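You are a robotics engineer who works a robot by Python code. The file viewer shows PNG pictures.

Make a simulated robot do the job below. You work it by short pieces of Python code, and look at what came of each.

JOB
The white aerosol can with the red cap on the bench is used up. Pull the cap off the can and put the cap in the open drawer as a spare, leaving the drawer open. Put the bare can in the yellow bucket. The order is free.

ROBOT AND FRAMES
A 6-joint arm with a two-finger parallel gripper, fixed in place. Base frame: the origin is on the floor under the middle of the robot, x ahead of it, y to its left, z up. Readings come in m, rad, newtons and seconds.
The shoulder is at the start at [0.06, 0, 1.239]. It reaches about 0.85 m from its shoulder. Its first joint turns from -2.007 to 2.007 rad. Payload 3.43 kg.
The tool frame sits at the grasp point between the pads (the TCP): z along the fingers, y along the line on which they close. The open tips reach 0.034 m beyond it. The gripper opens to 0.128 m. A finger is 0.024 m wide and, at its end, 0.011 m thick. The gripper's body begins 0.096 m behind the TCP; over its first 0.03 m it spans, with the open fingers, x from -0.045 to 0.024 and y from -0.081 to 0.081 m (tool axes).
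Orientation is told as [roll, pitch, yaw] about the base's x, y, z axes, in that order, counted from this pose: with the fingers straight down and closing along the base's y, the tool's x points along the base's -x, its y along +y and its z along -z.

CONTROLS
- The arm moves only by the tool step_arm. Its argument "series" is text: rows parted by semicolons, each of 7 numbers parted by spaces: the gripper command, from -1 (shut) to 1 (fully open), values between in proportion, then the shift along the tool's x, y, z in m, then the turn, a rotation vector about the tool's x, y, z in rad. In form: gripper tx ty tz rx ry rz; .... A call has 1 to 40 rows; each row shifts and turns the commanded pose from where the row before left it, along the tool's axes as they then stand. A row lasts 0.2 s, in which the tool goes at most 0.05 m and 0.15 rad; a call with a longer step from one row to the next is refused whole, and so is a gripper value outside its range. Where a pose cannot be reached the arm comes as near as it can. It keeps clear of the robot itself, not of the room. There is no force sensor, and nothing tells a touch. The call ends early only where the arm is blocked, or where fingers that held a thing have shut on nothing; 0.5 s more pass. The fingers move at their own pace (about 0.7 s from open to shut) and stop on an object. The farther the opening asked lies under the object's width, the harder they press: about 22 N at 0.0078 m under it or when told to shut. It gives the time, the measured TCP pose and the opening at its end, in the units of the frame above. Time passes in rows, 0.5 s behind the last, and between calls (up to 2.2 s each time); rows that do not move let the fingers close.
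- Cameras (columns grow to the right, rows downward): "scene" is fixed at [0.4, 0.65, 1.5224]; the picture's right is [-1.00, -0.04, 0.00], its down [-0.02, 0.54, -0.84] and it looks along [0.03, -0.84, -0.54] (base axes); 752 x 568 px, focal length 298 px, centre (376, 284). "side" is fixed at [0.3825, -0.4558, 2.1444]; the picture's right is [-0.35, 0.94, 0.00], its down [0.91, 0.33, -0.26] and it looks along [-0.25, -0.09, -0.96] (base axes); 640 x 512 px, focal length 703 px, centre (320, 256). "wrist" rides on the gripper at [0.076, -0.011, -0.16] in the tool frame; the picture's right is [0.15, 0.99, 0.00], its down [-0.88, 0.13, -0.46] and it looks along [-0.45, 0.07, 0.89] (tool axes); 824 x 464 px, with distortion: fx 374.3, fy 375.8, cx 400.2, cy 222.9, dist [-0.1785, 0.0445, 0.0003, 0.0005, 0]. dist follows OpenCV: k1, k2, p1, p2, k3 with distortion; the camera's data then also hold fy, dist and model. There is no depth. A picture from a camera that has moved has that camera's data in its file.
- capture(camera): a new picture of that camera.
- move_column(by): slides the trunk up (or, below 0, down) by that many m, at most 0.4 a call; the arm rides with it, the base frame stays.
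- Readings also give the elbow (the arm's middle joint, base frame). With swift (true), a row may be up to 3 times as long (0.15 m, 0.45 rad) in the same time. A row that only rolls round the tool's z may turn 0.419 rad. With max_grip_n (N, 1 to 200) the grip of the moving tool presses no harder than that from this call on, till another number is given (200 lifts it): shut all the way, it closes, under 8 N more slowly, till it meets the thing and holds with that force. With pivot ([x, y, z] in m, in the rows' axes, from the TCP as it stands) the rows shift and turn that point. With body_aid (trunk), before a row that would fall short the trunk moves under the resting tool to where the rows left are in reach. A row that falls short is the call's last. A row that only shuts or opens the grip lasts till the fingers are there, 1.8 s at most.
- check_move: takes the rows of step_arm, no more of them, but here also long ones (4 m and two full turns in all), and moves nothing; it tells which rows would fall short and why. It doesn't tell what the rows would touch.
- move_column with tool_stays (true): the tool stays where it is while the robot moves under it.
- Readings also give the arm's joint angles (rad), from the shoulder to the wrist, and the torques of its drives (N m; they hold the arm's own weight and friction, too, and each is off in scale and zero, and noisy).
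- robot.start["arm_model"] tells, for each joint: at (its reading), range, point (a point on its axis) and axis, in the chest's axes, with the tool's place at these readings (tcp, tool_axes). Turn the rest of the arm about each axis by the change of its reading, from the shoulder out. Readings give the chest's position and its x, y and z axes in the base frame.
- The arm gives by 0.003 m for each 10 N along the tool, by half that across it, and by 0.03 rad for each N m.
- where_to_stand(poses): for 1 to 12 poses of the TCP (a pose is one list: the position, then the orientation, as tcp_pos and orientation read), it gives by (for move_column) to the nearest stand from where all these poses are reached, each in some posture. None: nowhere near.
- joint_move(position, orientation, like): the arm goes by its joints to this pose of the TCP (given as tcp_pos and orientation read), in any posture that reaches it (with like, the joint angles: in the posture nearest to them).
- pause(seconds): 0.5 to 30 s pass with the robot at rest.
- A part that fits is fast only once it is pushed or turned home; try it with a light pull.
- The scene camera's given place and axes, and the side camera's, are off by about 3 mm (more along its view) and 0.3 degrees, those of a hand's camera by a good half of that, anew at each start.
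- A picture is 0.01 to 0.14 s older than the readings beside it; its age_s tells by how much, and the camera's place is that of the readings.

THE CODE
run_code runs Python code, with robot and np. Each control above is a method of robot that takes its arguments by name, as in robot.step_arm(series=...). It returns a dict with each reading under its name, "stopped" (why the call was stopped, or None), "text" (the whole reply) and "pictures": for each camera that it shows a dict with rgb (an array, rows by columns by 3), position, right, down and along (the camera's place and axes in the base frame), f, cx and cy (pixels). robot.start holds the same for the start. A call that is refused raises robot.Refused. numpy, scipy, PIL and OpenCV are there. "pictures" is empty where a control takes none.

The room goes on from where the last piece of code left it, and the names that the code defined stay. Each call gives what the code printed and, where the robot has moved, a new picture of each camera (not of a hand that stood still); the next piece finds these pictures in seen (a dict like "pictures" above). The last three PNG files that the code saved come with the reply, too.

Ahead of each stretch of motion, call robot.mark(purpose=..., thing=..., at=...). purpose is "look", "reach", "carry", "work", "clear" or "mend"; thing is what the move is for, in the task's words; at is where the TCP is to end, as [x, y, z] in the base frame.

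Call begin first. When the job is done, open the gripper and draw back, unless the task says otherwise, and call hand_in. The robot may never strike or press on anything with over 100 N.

Request:
begin()

```text
The code runs in /workdir/runs/start0.
t: 0.0
tcp_pos: [0.1352, -0.2749, 1.3555]
orientation: [0.001, 0.0, 0.0]
width: 0.1282
joint angles: [1.306, -0.157, 0.0, 1.616, 0.0, 1.682, -1.306]
joint torques: [-0.14, -5.54, 0.14, -6.34, 0.0, 0.0, 0.0]
elbow: [0.0567, 0.0112, 1.5395]
trunk travel left (down, up): [-0.919, 0.071]
chest position: [-0.0004, -0.0005, 1.2393]
chest axes: [[1.0, -0.0002, 0.0], [0.0002, 1.0, 0.0], [0.0, 0.0, 1.0]]
at 0 s; pictures: scene, wrist, side
```

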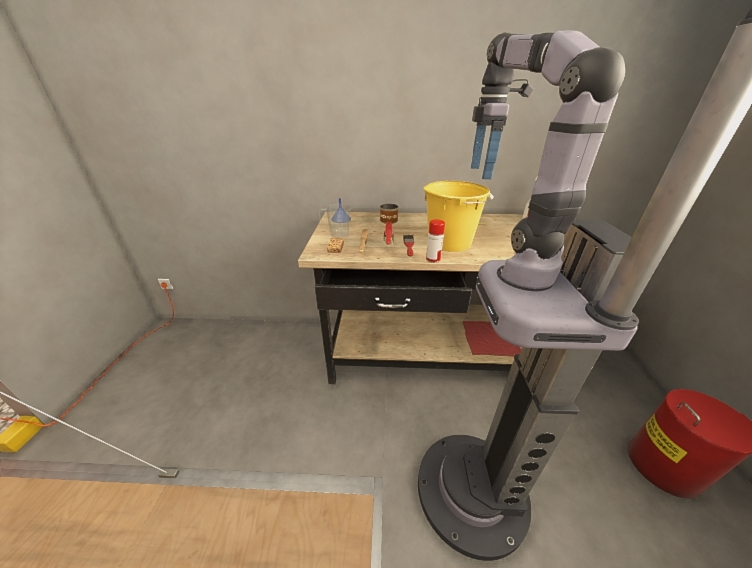

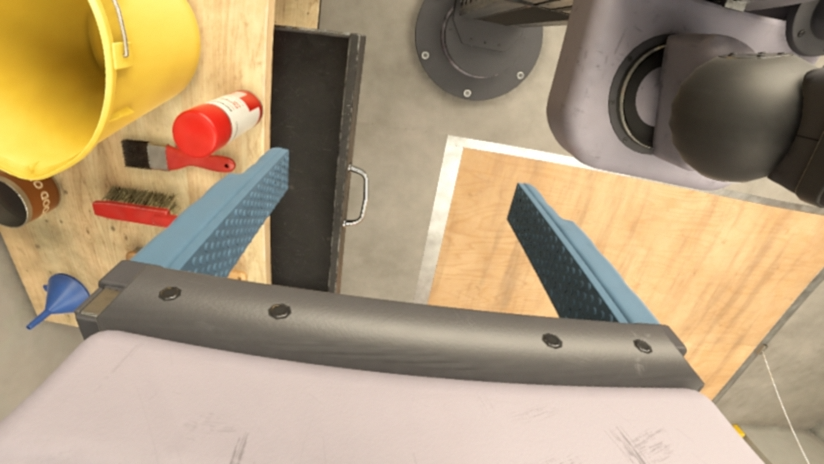

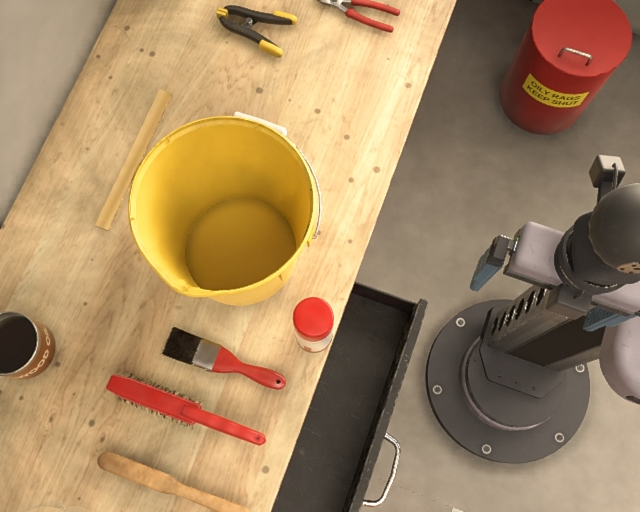

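```python
import pprint
from PIL import Image
s=robot.start
for k,v in s.items():
    if k!='pictures': print(k, v)
for k,p in s['pictures'].items():
    print(k,{a:b for a,b in p.items() if a!='rgb'})
def crop(p,box,sc,name):
    im=Image.fromarray(p['rgb'].astype(np.uint8)).crop(box)
    im=im.resize((int(im.width*sc),int(im.height*sc)),Image.BICUBIC); im.save(name)
P=s['pictures']
crop(P['scene'],(360,160,520,320),6,'a.png')
crop(P['side'],(240,240,440,440),5,'b.png')
crop(P['wrist'],(140,40,380,240),4,'c.png')
```

```text
stopped None
text t: 0.0
tcp_pos: [0.1352, -0.2749, 1.3555]
orientation: [0.001, 0.0, 0.0]
width: 0.1282
joint angles: [1.306, -0.157, 0.0, 1.616, 0.0, 1.682, -1.306]
joint torques: [-0.14, -5.54, 0.14, -6.34, 0.0, 0.0, 0.0]
elbow: [0.0567, 0.0112, 1.5395]
trunk travel left (down, up): [-0.919, 0.071]
chest position: [-0.0004, -0.0005, 1.2393]
chest axes: [[1.0, -0.0002, 0.0], [0.0002, 1.0, 0.0], [0.0, 0.0, 1.0]]
t 0.0
tcp_pos [0.1352, -0.2749, 1.3555]
orientation [0.001, 0.0, 0.0]
width 0.1282
joint angles [1.306, -0.157, 0.0, 1.616, 0.0, 1.682, -1.306]
joint torques [-0.14, -5.54, 0.14, -6.34, 0.0, 0.0, 0.0]
elbow [0.0567, 0.0112, 1.5395]
trunk travel left (down, up) [-0.919, 0.071]
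chest position [-0.0004, -0.0005, 1.2393]
chest axes [[1.0, -0.0002, 0.0], [0.0002, 1.0, 0.0], [0.0, 0.0, 1.0]]
arm_model {'at': [1.30586, -0.15656, 0.0, 1.61548, 0.0, 1.68267, -1.30551], 'range': [[-1.95477, 1.95477], [-0.31416, 2.70526], [0.0, 0.0], [0.03491, 2.56563], [-2.86234, 2.86234], [-2.00713, 2.00713], [-3.00197, 3.00197]], 'point': [[0.06, 0.0, -0.1], [0.06, 0.0, 0.0], [0.0564, 0.0134, 0.088], [0.0569, 0.0113, 0.2988], [0.0811, -0.0779, 0.3444], [0.1348, -0.2755, 0.3674], [0.1348, -0.2755, 0.2974]], 'axis': [[0.0, 0.0, -1.0], [0.9651, 0.2619, 0.0], [0.0, 0.0, 0.0], [0.9651, 0.2619, 0.0], [0.2603, -0.9591, 0.1116], [0.9651, 0.2619, 0.0], [-0.0001, 0.0001, -1.0]], 'slides': [False, False, False, False, False, False, False], 'tcp': [0.1348, -0.2755, 0.1164], 'tool_axes': [[-1.0, 0.0003, 0.0001], [0.0003, 1.0, 0.0001], [-0.0001, 0.0001, -1.0]]}
scene {'position': array([0.4   , 0.65  , 1.5224]), 'right': array([-0.9992, -0.0411,  0.    ]), 'down': array([-0.0221,  0.5373, -0.8431]), 'along': array([ 0.0347, -0.8424, -0.5377]), 'f': 297.8, 'cx': 376.0, 'cy': 284.0, 'age_s': 0.026}
wrist {'position': array([ 0.0592, -0.2871,  1.5157]), 'right': array([-1.472e-01,  9.891e-01,  2.000e-04]), 'down': array([0.8803, 0.1309, 0.456 ]), 'along': array([ 0.451 ,  0.0673, -0.89  ]), 'f': 374.3, 'cx': 400.2, 'cy': 222.9, 'fy': 375.8, 'dist': array([-0.1785,  0.0445,  0.0003,  0.0005,  0.    ]), 'model': 'radial', 'age_s': 0.03}
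side {'position': array([ 0.3825, -0.4558,  2.1444]), 'right': array([-0.3457,  0.9383,  0.    ]), 'down': array([ 0.9054,  0.3335, -0.2629]), 'along': array([-0.2466, -0.0909, -0.9648]), 'f': 703.4, 'cx': 320.0, 'cy': 256.0, 'age_s': 0.034}
at 0 s; pictures: a.png, b.png, c.png
```

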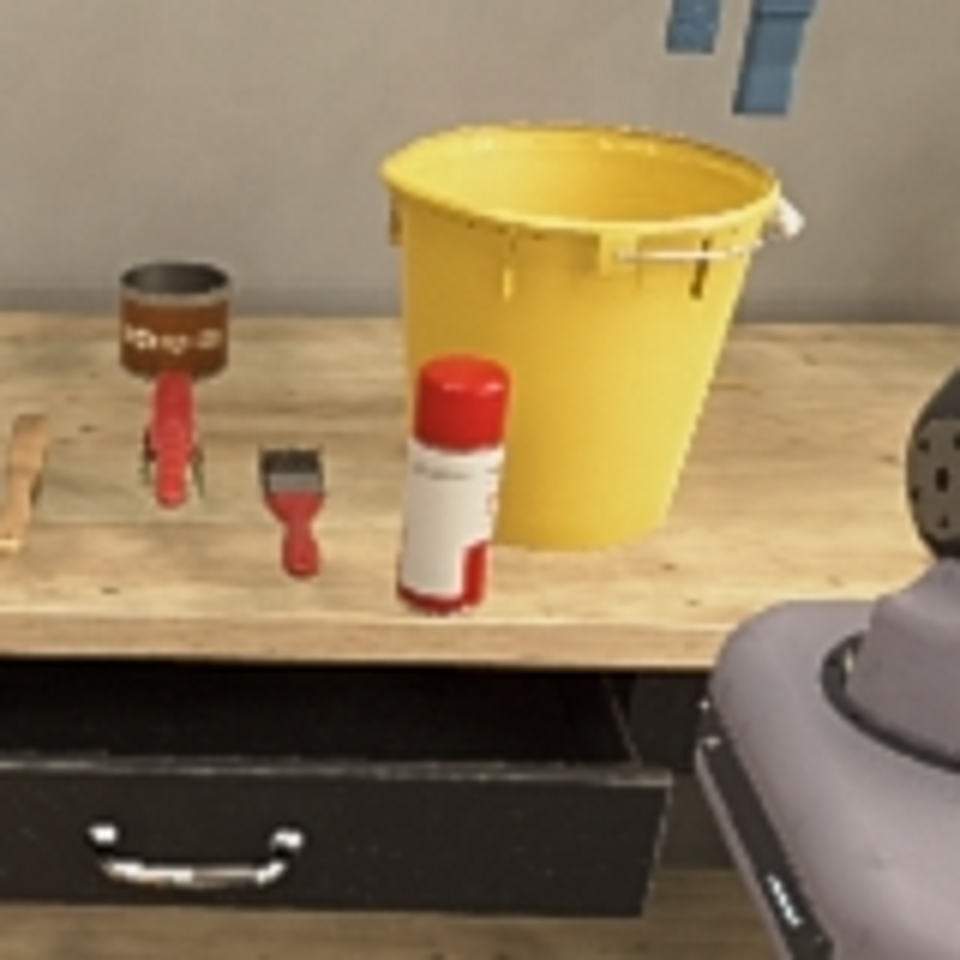

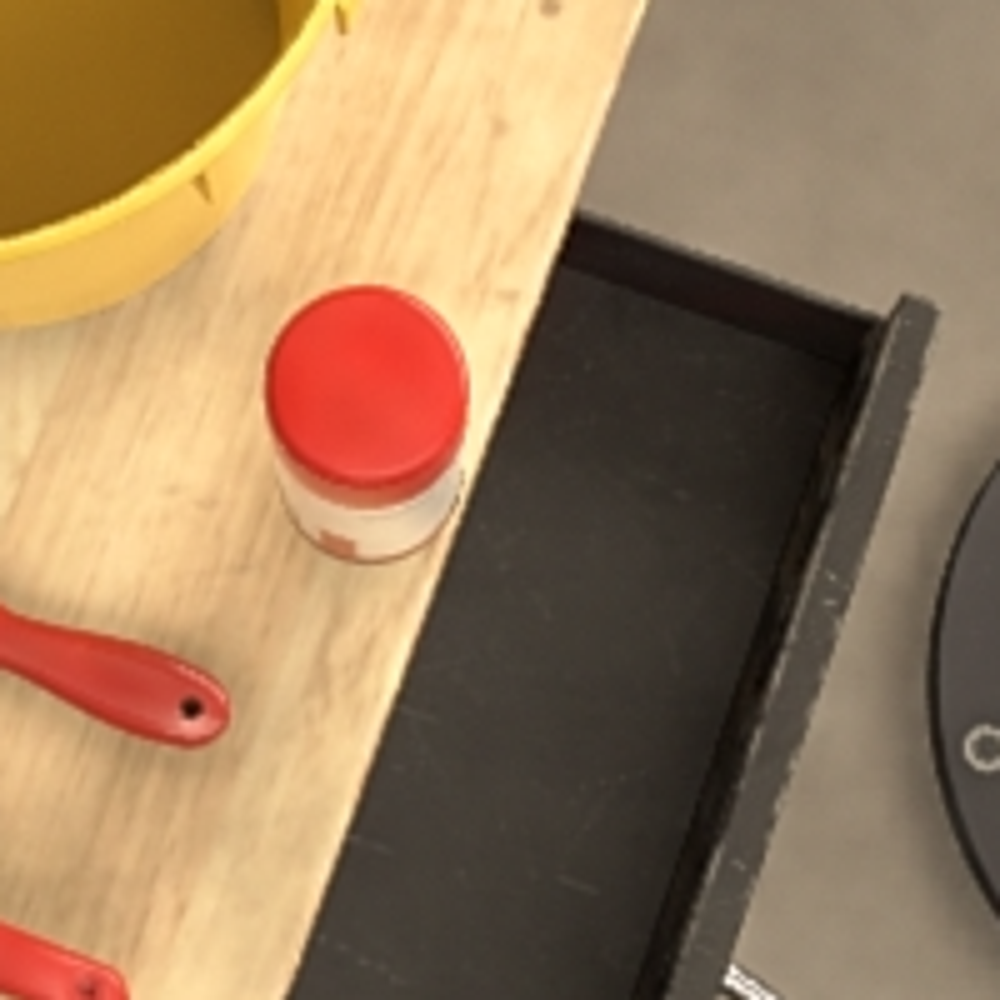

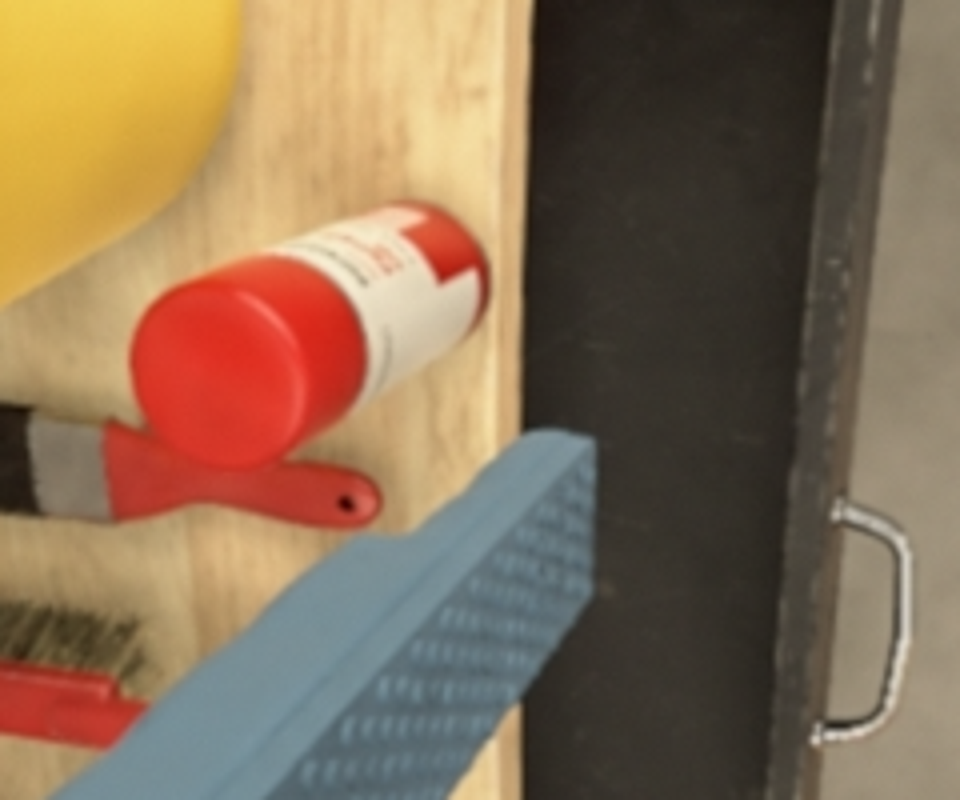

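```python
import cv2
from scipy.spatial.transform import Rotation as Rot
from scipy.optimize import least_squares
def ray(p,u,v):
    if 'dist' in p:
        K=np.array([[p['f'],0,p['cx']],[0,p['fy'],p['cy']],[0,0,1]])
        x,y=cv2.undistortPointsIter(np.array([[[u,v]]],float),K,np.array(p['dist']),None,None,(3,100,1e-9))[0,0]
    else: x,y=(u-p['cx'])/p['f'],(v-p['cy'])/p['f']
    d=x*p['right']+y*p['down']+p['along']
    return np.array(p['position']),d/np.linalg.norm(d)
def proj(p,X):
    X=np.atleast_2d(X)-p['position']
    x=X@p['right']/(X@p['along']);y=X@p['down']/(X@p['along'])
    if 'dist' in p:
        k1,k2,p1,p2,k3=p['dist'];r2=x*x+y*y;g=1+k1*r2+k2*r2**2+k3*r2**3
        x,y=x*g+2*p1*x*y+p2*(r2+2*x*x),y*g+p1*(r2+2*y*y)+2*p2*x*y
    return np.c_[p['f']*x+p['cx'],p.get('fy',p['f'])*y+p['cy']]
def tri(*rs):
    A=np.zeros((3,3));b=np.zeros(3)
    for o,d in rs:
        M=np.eye(3)-np.outer(d,d);A+=M;b+=M@o
    X=np.linalg.solve(A,b)
    return X.round(4),[round(float(np.linalg.norm(np.cross(X-o,d))),4) for o,d in rs]
def onz(p,u,v,z):
    o,d=ray(p,u,v);return (o+d*(z-o[2])/d[2]).round(4)
sc,sd,wr=P['scene'],P['side'],P['wrist']
print('captop',tri(ray(sc,437.2,222.3),ray(sd,313.4,316.6),ray(wr,194.5,133.75)))
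print('brush hole',tri(ray(sd,240+191/5,240+708/5),ray(wr,140+346/4,40+503/4)))
print('drawer corner',tri(ray(sd,240+938/5,240+305/5),ray(sc,360+668/6,160+772/6),ray(wr,365,36)))
print('handle a',tri(ray(sd,240+728/5,240+975/5),ray(sc,360+288/6,160+838/6),ray(wr,140+838/4,40+512/4)))
crop(P['side'],(100,90,340,330),4,'a.png')
crop(P['scene'],(290,180,530,340),4,'b.png')
crop(P['wrist'],(0,0,400,340),2.5,'c.png')
```

```text
captop (array([ 0.1989, -0.5309,  1.0744]), [0.0036, 0.0047, 0.0032])
brush hole (array([ 0.3031, -0.5631,  0.9023]), [0.0005, 0.0005])
drawer corner (array([ 0.0642, -0.3521,  0.8681]), [0.0085, 0.0032, 0.0083])
handle a (array([ 0.3137, -0.351 ,  0.8094]), [0.0062, 0.0041, 0.0023])
at 0 s; pictures: a.png, b.png, c.png
```

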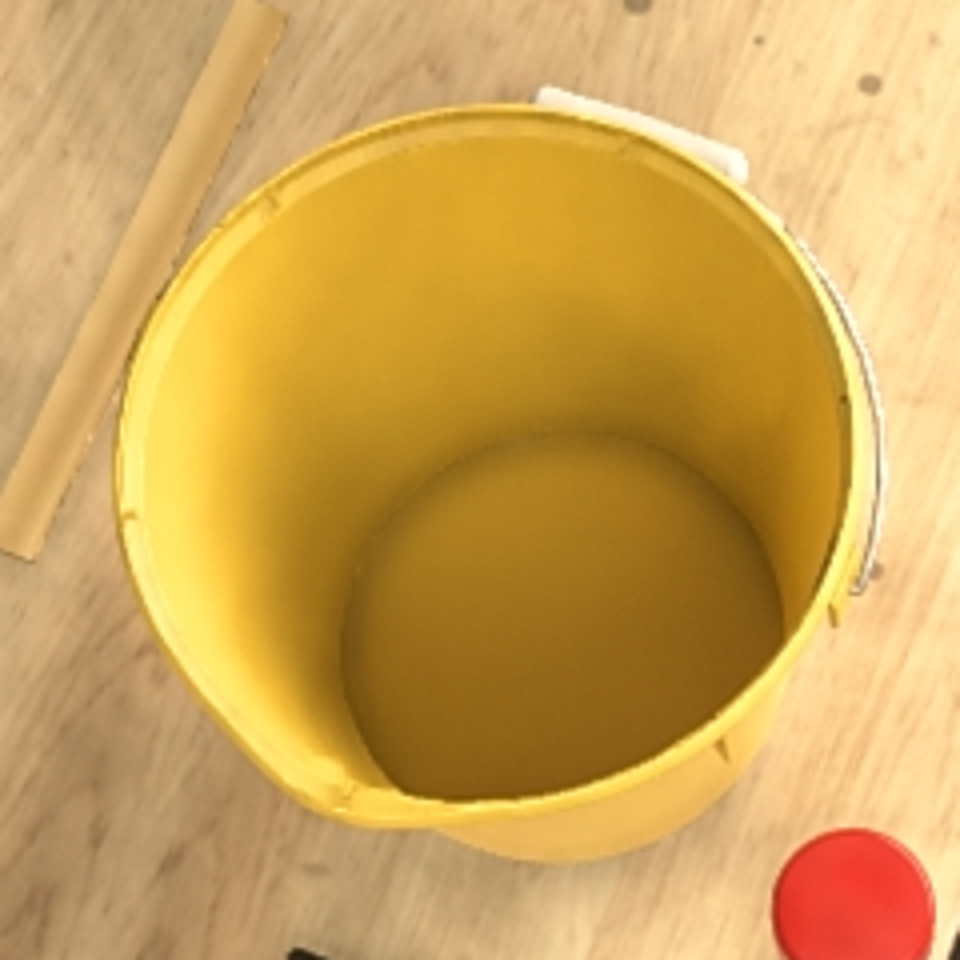

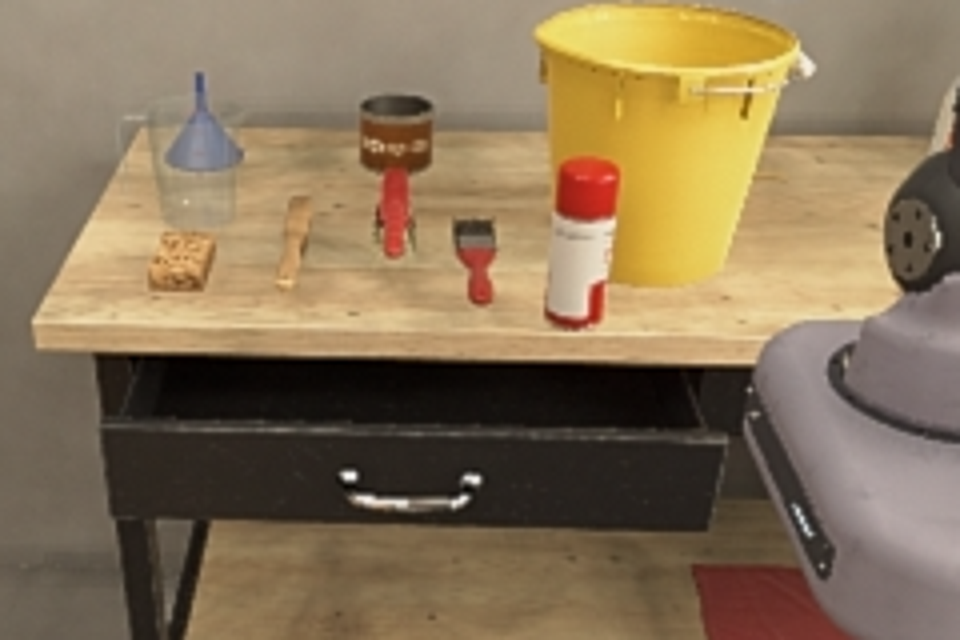

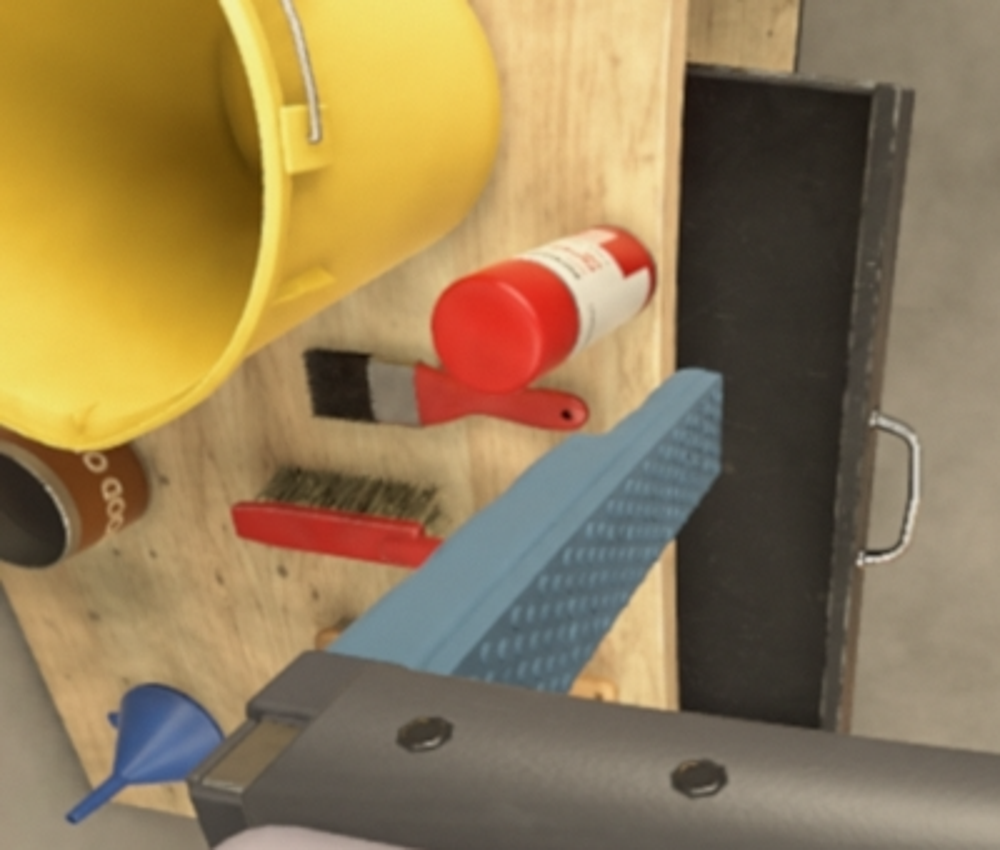

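```python
from PIL import ImageDraw
def circ(c,r,n=180):
    a=np.linspace(0,2*np.pi,n);return np.c_[c[0]+r*np.cos(a),c[1]+r*np.sin(a),np.full(n,c[2])]
def fitcirc(obs,x0,fixz=None):
    def f(x):
        out=[]
        for p,pts in obs:
            for u,v in pts:
                o,d=ray(p,u,v);z=x[2] if fixz is None else fixz;X=o+d*(z-o[2])/d[2]
                q=proj(p,circ([x[0],x[1],z],x[3],1500))
                out.append(np.min(np.linalg.norm(q-[u,v],axis=1))*np.sign(np.hypot(*(X[:2]-x[:2]))-x[3]))
        return out
    r=least_squares(f,x0,diff_step=1e-3);return r.x.round(4),np.round(r.fun,1)
S=lambda l,o,s:[(o[0]+a/s-0.0,o[1]+b/s-0.0) for a,b in l]
rim_sd=S([(113,470),(140,330),(230,210),(380,120),(500,102),(650,138),(790,240),(866,420),(840,570),(700,745),(560,805),(160,640)],(100,90),4)
rim_sc=S([(520,122),(620,127),(720,148),(778,185),(720,222),(600,236),(500,228)],(360,160),6)
rim_wr=S([(248,0),(275,80),(288,180),(275,280),(235,360)],(0,0),2.5)
print('rim',fitcirc([(sd,rim_sd),(sc,rim_sc),(wr,rim_wr)],[0.1,-0.7,1.15,0.14]))
bot_sd=S([(343,660),(380,530),(470,450),(570,432),(680,463),(760,550),(375,760)],(100,90),4)
print('bottom',fitcirc([(sd,bot_sd)],[0.1,-0.7,0.9,0.1],0.9))
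cap_sd=S([(265,385),(290,318),(368,285),(445,318),(469,390)],(240,240),5)
cap_wr=S([(131,365),(150,310),(200,280),(165,437),(225,468)],(140,40),4)
print('cap',fitcirc([(sd,cap_sd),(wr,cap_wr)],[0.199,-0.53,1.07,0.03]))
for z in (0.89,0.9):
    print(z,'edge sd',onz(sd,240+645/5,240,z),onz(sd,240+288/5,440,z),'wr',onz(wr,140+503/4,40,z),onz(wr,140+497/4,40+440/4,z),'sc',onz(sc,290+32/4,180+320/4,z),onz(sc,290+760/4,180+337/4,z))
    print(' can base',onz(sd,240+365/5,240+562/5,z),onz(wr,140+490/4,40+275/4,z),onz(sc,360+440/6,160+612/6,z))
for z in (0.85,0.86,0.87):
    print(z,'drawer front top outer',onz(sd,240+938/5,240+305/5,z),onz(sd,240+718/5,440,z),onz(wr,365,36,z),onz(sc,360+668/6,160+772/6,z),onz(sc,290+103/4,180+428/4,z))
for z in (0.74,0.76,0.78):
    print(z,'floor corner',onz(sd,240+848/5,240+365/5,z),onz(sd,240+562/5,240+265/5,z),onz(sd,240+632/5,440,z))
for z in (0.83,0.84,0.85,0.86):
    print(z,'side top',onz(sd,240+878/5,240+325/5,z),onz(sd,240+577/5,240+218/5,z),onz(wr,690/2.5,76/2.5,z),onz(wr,872/2.5,96/2.5,z))
```

```text
rim (array([ 0.1   , -0.7141,  1.1527,  0.1412]), array([ 0.1,  0.8, -0.1,  0.3, -0.2, -2.2, -1.9, -0.9, -1.7, -1.2, -0.8,
       -0.4,  3.4,  3.4,  3.3,  2.8, -2.5, -1.8, -1.6,  1.9,  1.8,  1.8,
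        0.9, -0.9]))
bottom (array([ 0.1033, -0.7152,  0.9043,  0.1004]), array([-0.3, -0.3,  0.6, -0.2, -0.2, -0.1,  0.2]))
cap (array([ 0.2012, -0.5335,  1.062 ,  0.0315]), array([ 0.2,  0.2, -0.2,  0.3,  0.2,  0.5, -0.5, -0.1, -0.1, -0.3]))
0.89 edge sd [ 0.0014 -0.4991  0.89  ] [ 0.384  -0.4965  0.89  ] wr [ 0.0858 -0.4992  0.89  ] [ 0.2695 -0.4974  0.89  ] sc [ 0.8014 -0.5279  0.89  ] [-0.0106 -0.5214  0.89  ]
 can base [ 0.2333 -0.5241  0.89  ] [ 0.1973 -0.5013  0.89  ] [ 0.1924 -0.5339  0.89  ]
0.9 edge sd [ 0.0045 -0.4988  0.9   ] [ 0.384  -0.4962  0.9   ] wr [ 0.0854 -0.4958  0.9   ] [ 0.2661 -0.4941  0.9   ] sc [ 0.7951 -0.5092  0.9   ] [-0.0041 -0.5028  0.9   ]
 can base [ 0.2344 -0.5236  0.9   ] [ 0.1951 -0.4979  0.9   ] [ 0.1957 -0.5152  0.9   ]
0.85 drawer front top outer [ 0.064  -0.3583  0.85  ] [ 0.3311 -0.3541  0.85  ] [ 0.0627 -0.3454  0.85  ] [ 0.0515 -0.3839  0.85  ] [ 0.6913 -0.3702  0.85  ]
0.86 drawer front top outer [ 0.0664 -0.359   0.86  ] [ 0.3315 -0.3549  0.86  ] [ 0.0627 -0.3445  0.86  ] [ 0.0567 -0.3686  0.86  ] [ 0.687 -0.355  0.86 ]
0.87 drawer front top outer [ 0.0689 -0.3598  0.87  ] [ 0.3319 -0.3557  0.87  ] [ 0.0626 -0.3437  0.87  ] [ 0.0619 -0.3532  0.87  ] [ 0.6826 -0.3398  0.87  ]
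0.74 floor corner [ 0.0731 -0.3765  0.74  ] [ 0.0741 -0.499   0.74  ] [ 0.3383 -0.3767  0.74  ]
0.76 floor corner [ 0.0775 -0.3777  0.76  ] [ 0.0785 -0.4984  0.76  ] [ 0.3389 -0.3778  0.76  ]
0.78 floor corner [ 0.0819 -0.3788  0.78  ] [ 0.0829 -0.4978  0.78  ] [ 0.3395 -0.3789  0.78  ]
0.83 side top [ 0.0743 -0.3758  0.83  ] [ 0.0745 -0.497   0.83  ] [ 0.0706 -0.502   0.83  ] [ 0.0703 -0.3743  0.83  ]
0.84 side top [ 0.0767 -0.3764  0.84  ] [ 0.0769 -0.4967  0.84  ] [ 0.0704 -0.4989  0.84  ] [ 0.0701 -0.373   0.84  ]
0.85 side top [ 0.079 -0.377  0.85 ] [ 0.0792 -0.4964  0.85  ] [ 0.0702 -0.4957  0.85  ] [ 0.07   -0.3717  0.85  ]
0.86 side top [ 0.0813 -0.3776  0.86  ] [ 0.0816 -0.4961  0.86  ] [ 0.0701 -0.4926  0.86  ] [ 0.0698 -0.3705  0.86  ]
at 0 s; pictures: none, as the robot has not moved
```

```python
R0=np.diag([-1.,1,-1])
def RM(rpy): return Rot.from_euler('xyz',rpy).as_matrix()@R0
def RPY(R): return Rot.from_matrix(R@R0).as_euler('xyz')
last=robot.start
def rows_from(poses,p0,Rm0):
    out=[];p,R=np.array(p0,float),Rm0
    for g,q,Q in poses:
        t=R.T@(np.array(q)-p);r=Rot.from_matrix(R.T@Q).as_rotvec()
        out.append(' '.join(f'{x:.5f}' for x in [g,*t,*r]));p,R=np.array(q,float),Q
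    return '; '.join(out)
def G(w): return float(np.clip(w/0.064-1,-1,1))
def bez(pts,s):
    pts=[np.array(p,float) for p in pts]
    while len(pts)>1: pts=[a+(b-a)*s for a,b in zip(pts,pts[1:])]
    return pts[0]
def prof(n,ramp=2):
    w=np.array([min(1,(i+1)/(ramp+1),(n-i)/(ramp+1)) for i in range(n)]);return np.cumsum(w)/w.sum()
def curve(pts,Ra,Rb,g0,g1,v=0.04,w=0.13,ramp=2):
    ss=np.linspace(0,1,400);C=np.array([bez(pts,s) for s in ss]);L=np.r_[0,np.cumsum(np.linalg.norm(np.diff(C,axis=0),axis=1))]
    rv=Rot.from_matrix(Ra.T@Rb).as_rotvec();n=1
    while True:
        f=prof(n,ramp);d=np.diff(np.r_[0,f]).max()
        if d*L[-1]<=v and d*np.linalg.norm(rv)<=w: break
        n+=1
    return [(g0+(g1-g0)*x,bez(pts,np.interp(x*L[-1],L,ss)) if L[-1]>1e-9 else C[0],Ra@Rot.from_rotvec(rv*x).as_matrix()) for x in f]
def cur(): return np.array(last['tcp_pos']),RM(last['orientation'])
def run(poses,start=None,**kw):
    global last
    p,R=start or cur()
    last=robot.step_arm(series=rows_from(poses,p,R),**kw);print(last['text']);return last
def check(poses,start=None):
    p,R=start or cur();print(robot.check_move(series=rows_from(poses,p,R))['text'])
def overlay(p,box,s,curves,name):
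    im=Image.fromarray(p['rgb'].astype(np.uint8)).crop(box);im=im.resize((int(im.width*s),int(im.height*s)),Image.BICUBIC);d=ImageDraw.Draw(im)
    for c in curves:
        q=(proj(p,c)-box[:2])*s;d.line([tuple(x) for x in q],fill=(0,255,255),width=1)
    im.save(name)
cs=[circ([0.2005,-0.532,z],0.031) for z in (0.897,1.01,1.067)]
overlay(sc,(400,200,480,280),10,cs,'a.png');overlay(sd,(280,285,350,365),10,cs,'b.png');overlay(wr,(160,75,280,175),8,cs,'c.png')
p,R=cur();Rg=RM([0,0,np.radians(62)])
path=curve([p,[0.2005,-0.50,1.33],[0.2005,-0.532,1.27],[0.2005,-0.532,1.17]],R,Rg,1,G(0.10))
print(len(path));check(path)
print(robot.where_to_stand(poses=[[0.2,-0.532,1.055,0,0,1.08],[0.2,-0.532,1.3,0,0,1.08],[0.1,-0.714,1.3,0,0,1.08],[0.1,-0.714,1.0,0,0,1.08]])['text'])
print(robot.where_to_stand(poses=[[0.33,-0.436,0.79,0,0,1.57]])['text'])
```

```text
12
every row is in reach
by: None
by: -0.2
at 0 s; pictures: scene, wrist, side, a.png, b.png, c.png
```

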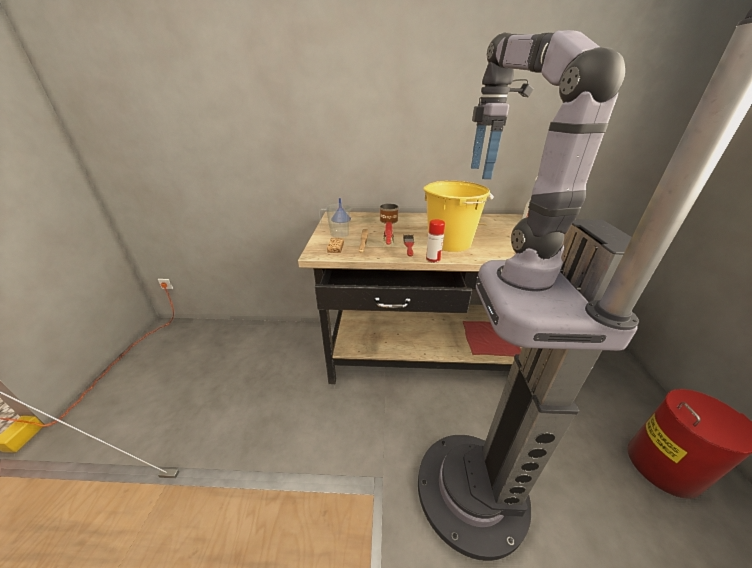

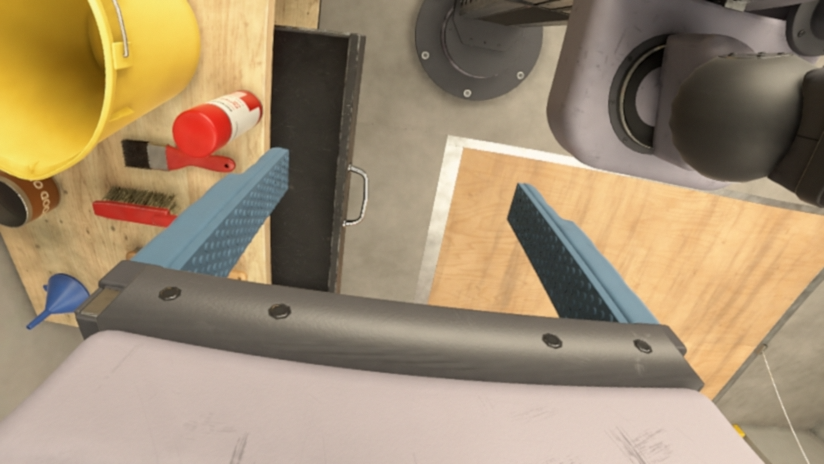

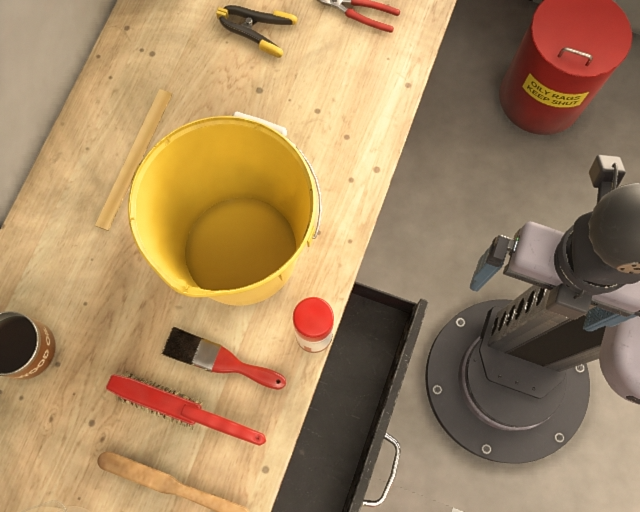

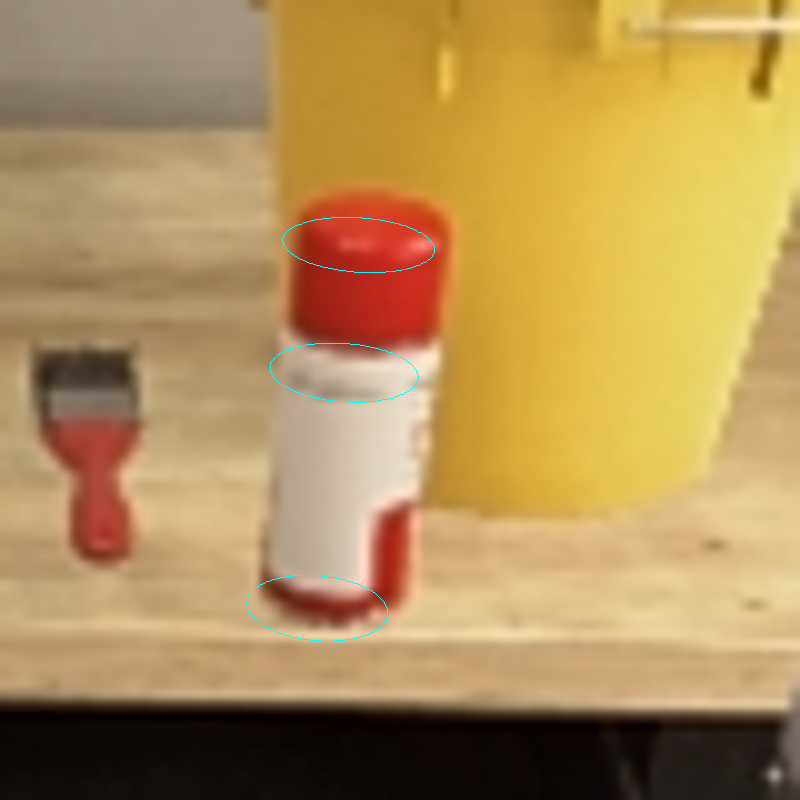

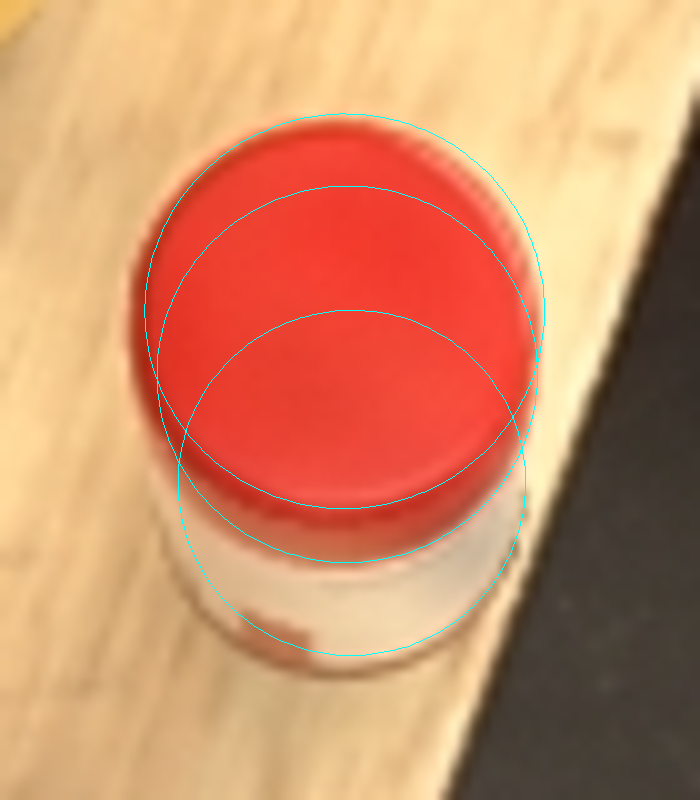

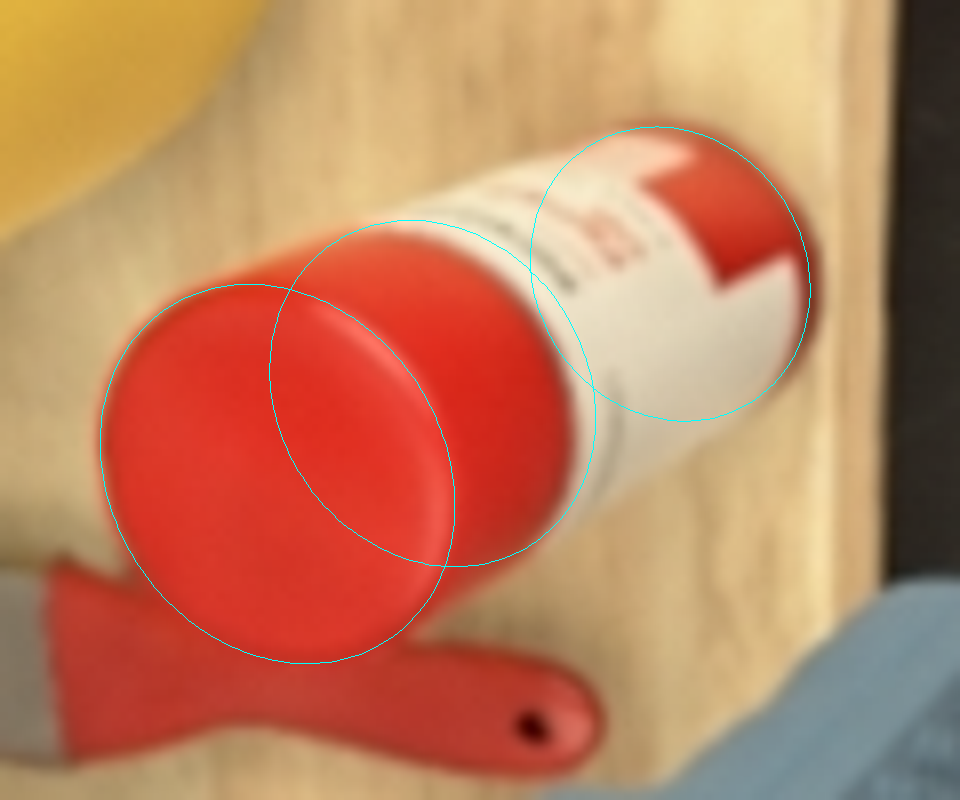

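```python
Rd=RM([0,0,np.pi/2])
check([(1,[0.2,-0.532,1.17],Rg),(1,[0.2,-0.532,1.06],Rg),(1,[0.2,-0.532,1.14],Rg),(1,[0.3,-0.436,1.1],Rd),(1,[0.3,-0.436,0.9],Rd),(1,[0.3,-0.436,0.83],Rd),(1,[0.3,-0.436,0.79],Rd),(1,[0.3,-0.436,0.77],Rd)])
for pose in ([0.2,-0.532,1.06,0,0,1.08],[0.2,-0.436,0.79,0,0,1.57],[0.2,-0.436,0.82,0,0,1.57]):
    print(robot.where_to_stand(poses=[pose])['text'])
crop(sc,(440,20,640,200),5,'a.png');crop(sd,(460,140,640,350),5,'b.png')
```

```text
every row is in reach
by: 0.0
by: -0.1
by: 0.0
at 0 s; pictures: scene, wrist, side, a.png, b.png
```

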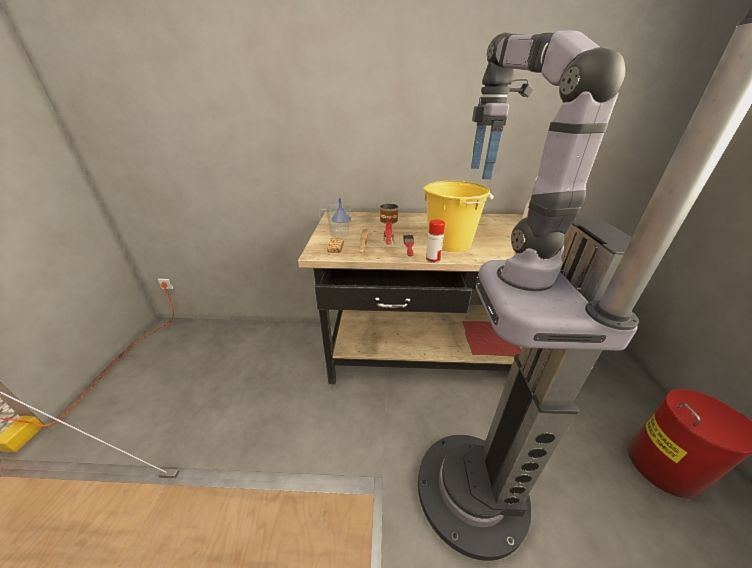

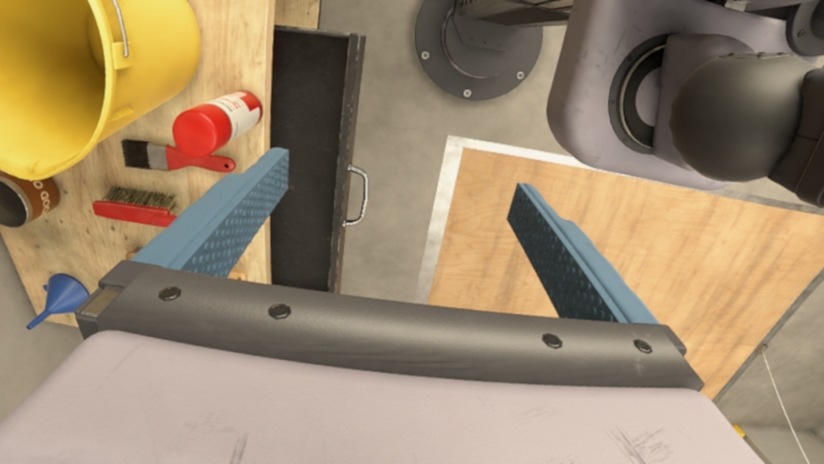

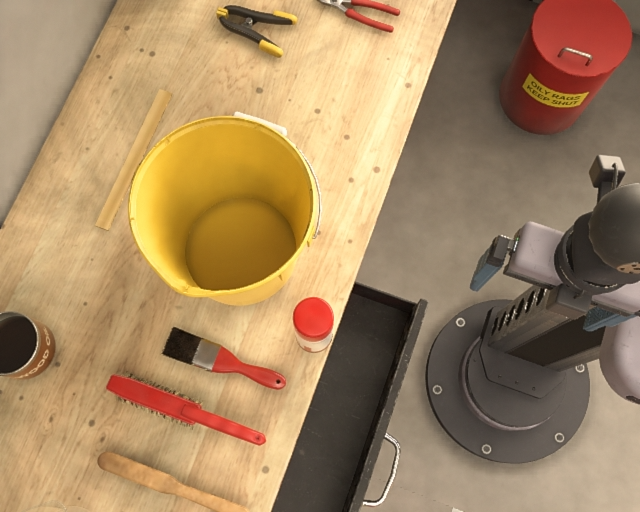

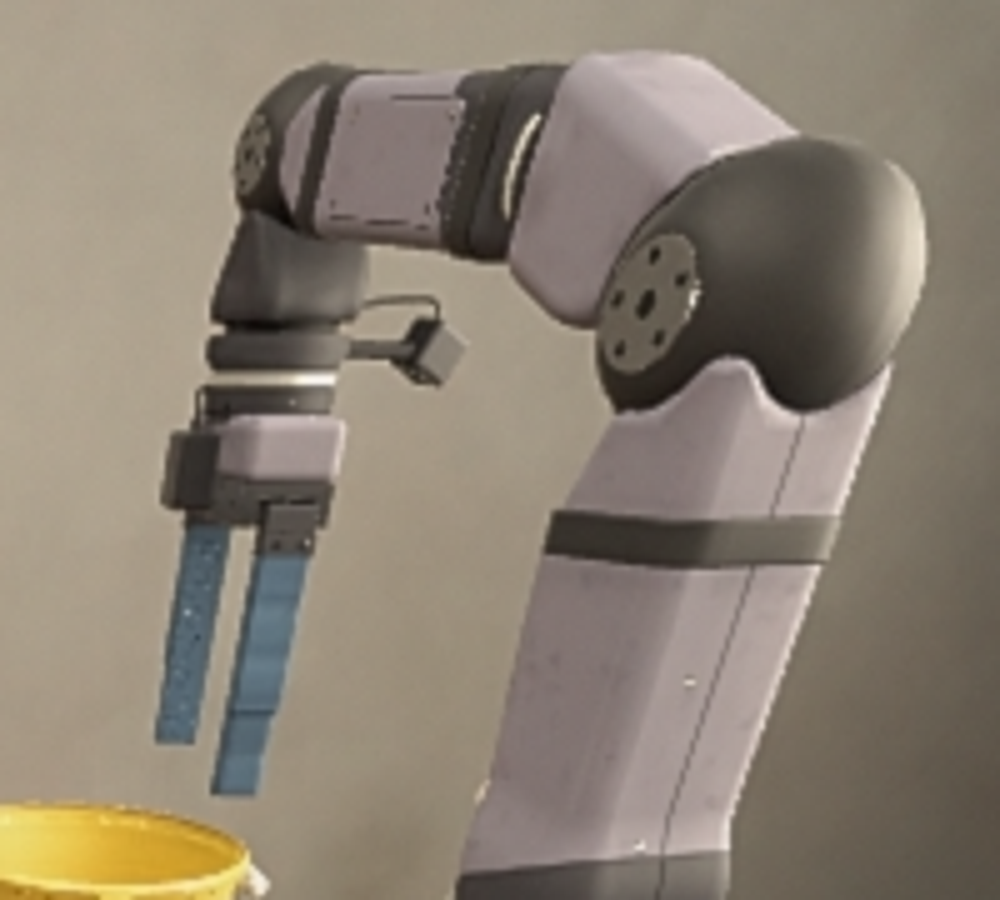

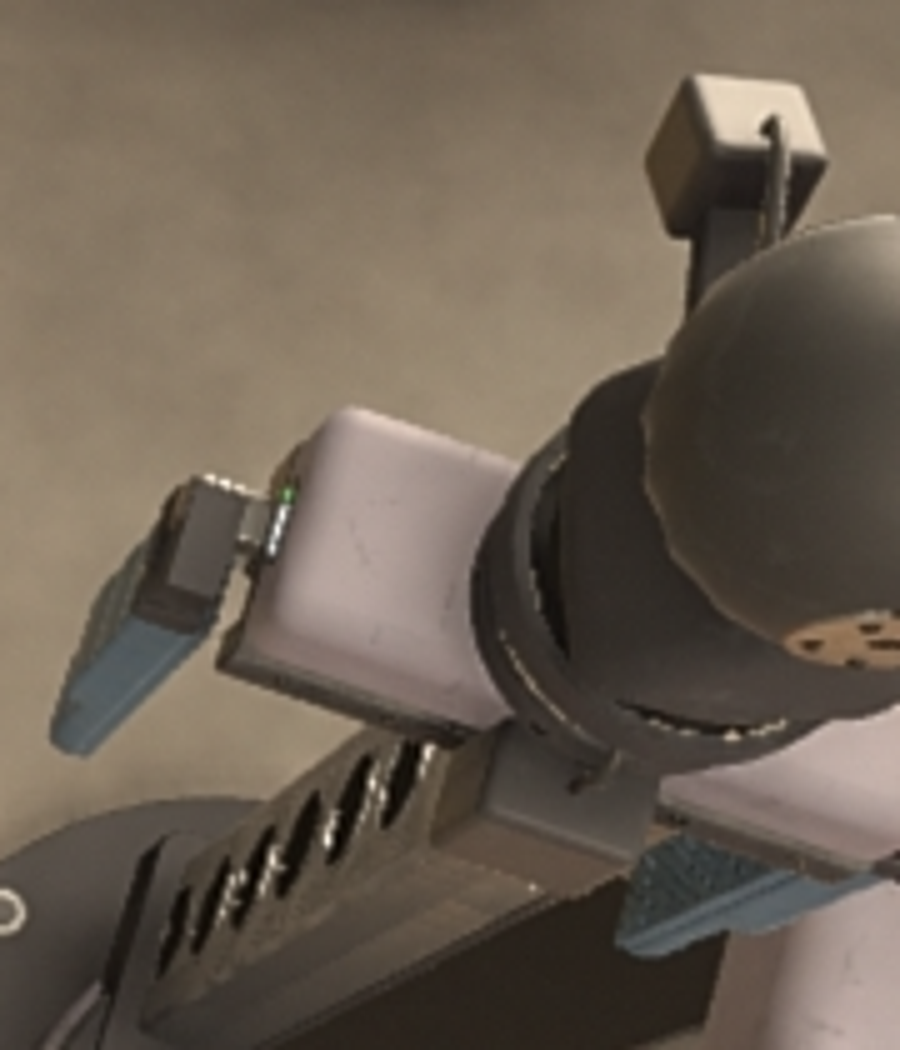

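```python
p,R=cur();Rg=RM([0,0,np.radians(62)])
T=[0.2,-0.532,1.14]
path=curve([p,[0.19,-0.48,1.30],[0.2,-0.532,1.24],T],R,Rg,1,G(0.095))
robot.mark(purpose="reach",thing="red cap",at=[0.2,-0.532,1.062])
run(path);cmd=(np.array(T),Rg)
```

```text
t: 2.9
tcp_pos: [0.199, -0.5321, 1.141]
orientation: [0.001, 0.001, 1.082]
width: 0.0948
joint angles: [1.312, 0.846, 0.0, 0.901, 0.0, 1.396, -2.395]
joint torques: [0.35, -17.65, -0.07, -6.13, -0.02, -0.1, 0.04]
elbow: [0.1248, -0.2373, 1.4099]
joints allow a turn about the tool's z of: [5.411, -0.524]
trunk travel left (down, up): [-0.919, 0.071]
chest position: [-0.0003, -0.0004, 1.2393]
chest axes: [[1.0, 0.0, -0.0001], [0.0, 1.0, -0.0001], [0.0001, 0.0001, 1.0]]
at 3 s; pictures: scene, wrist, side
```

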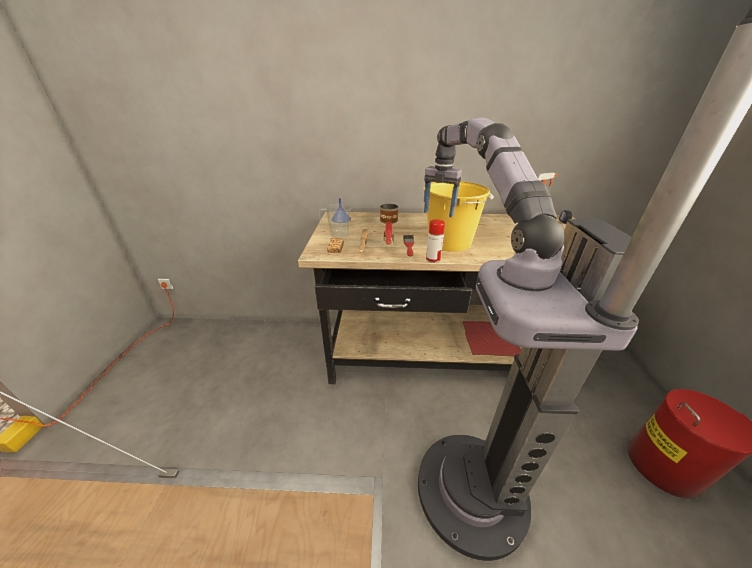

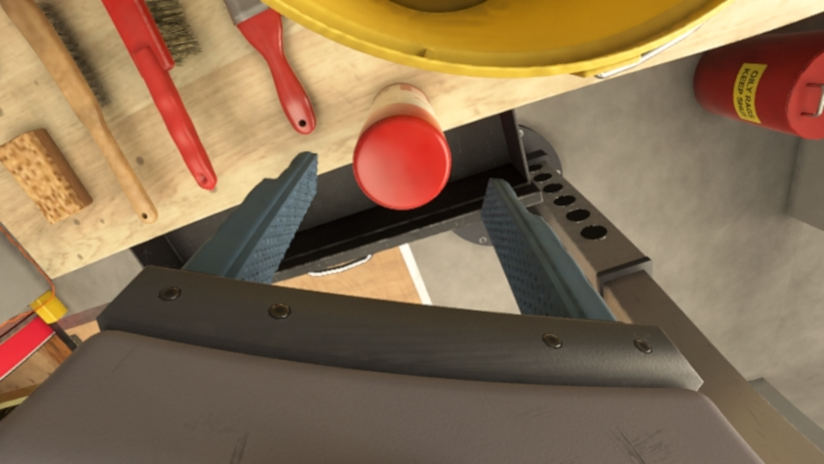

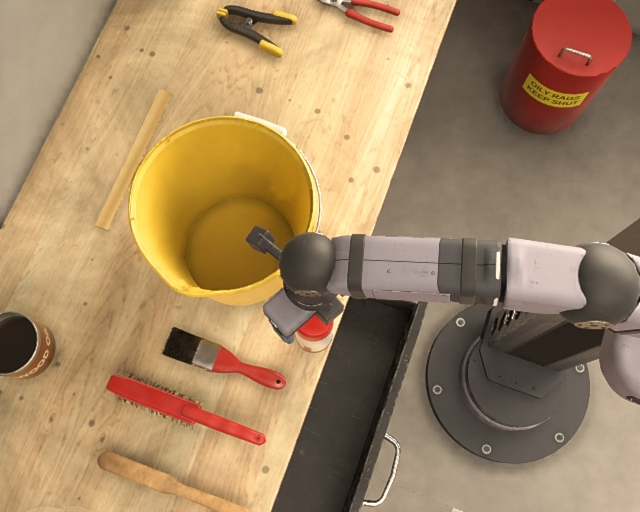

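```python
w1=seen['wrist'];sc1=seen['scene'];sd1=seen['side']
cs=[circ([0.2005,-0.532,z],r) for z,r in ((0.897,0.033),(1.02,0.0315),(1.067,0.031))]
overlay(w1,(330,70,480,220),6,cs,'a.png')
print('hole',tri(ray(w1,303.5,123),ray(wr,140+346/4,40+503/4),ray(sd,240+191/5,240+708/5)))
im=np.clip((w1['rgb'].astype(float)/255)**0.5*255,0,255);crop({'rgb':im},(400,80,600,240),5,'b.png')
```

```text
hole (array([ 0.3024, -0.5626,  0.9026]), [0.0014, 0.0007, 0.001])
at 3 s; pictures: a.png, b.png
```

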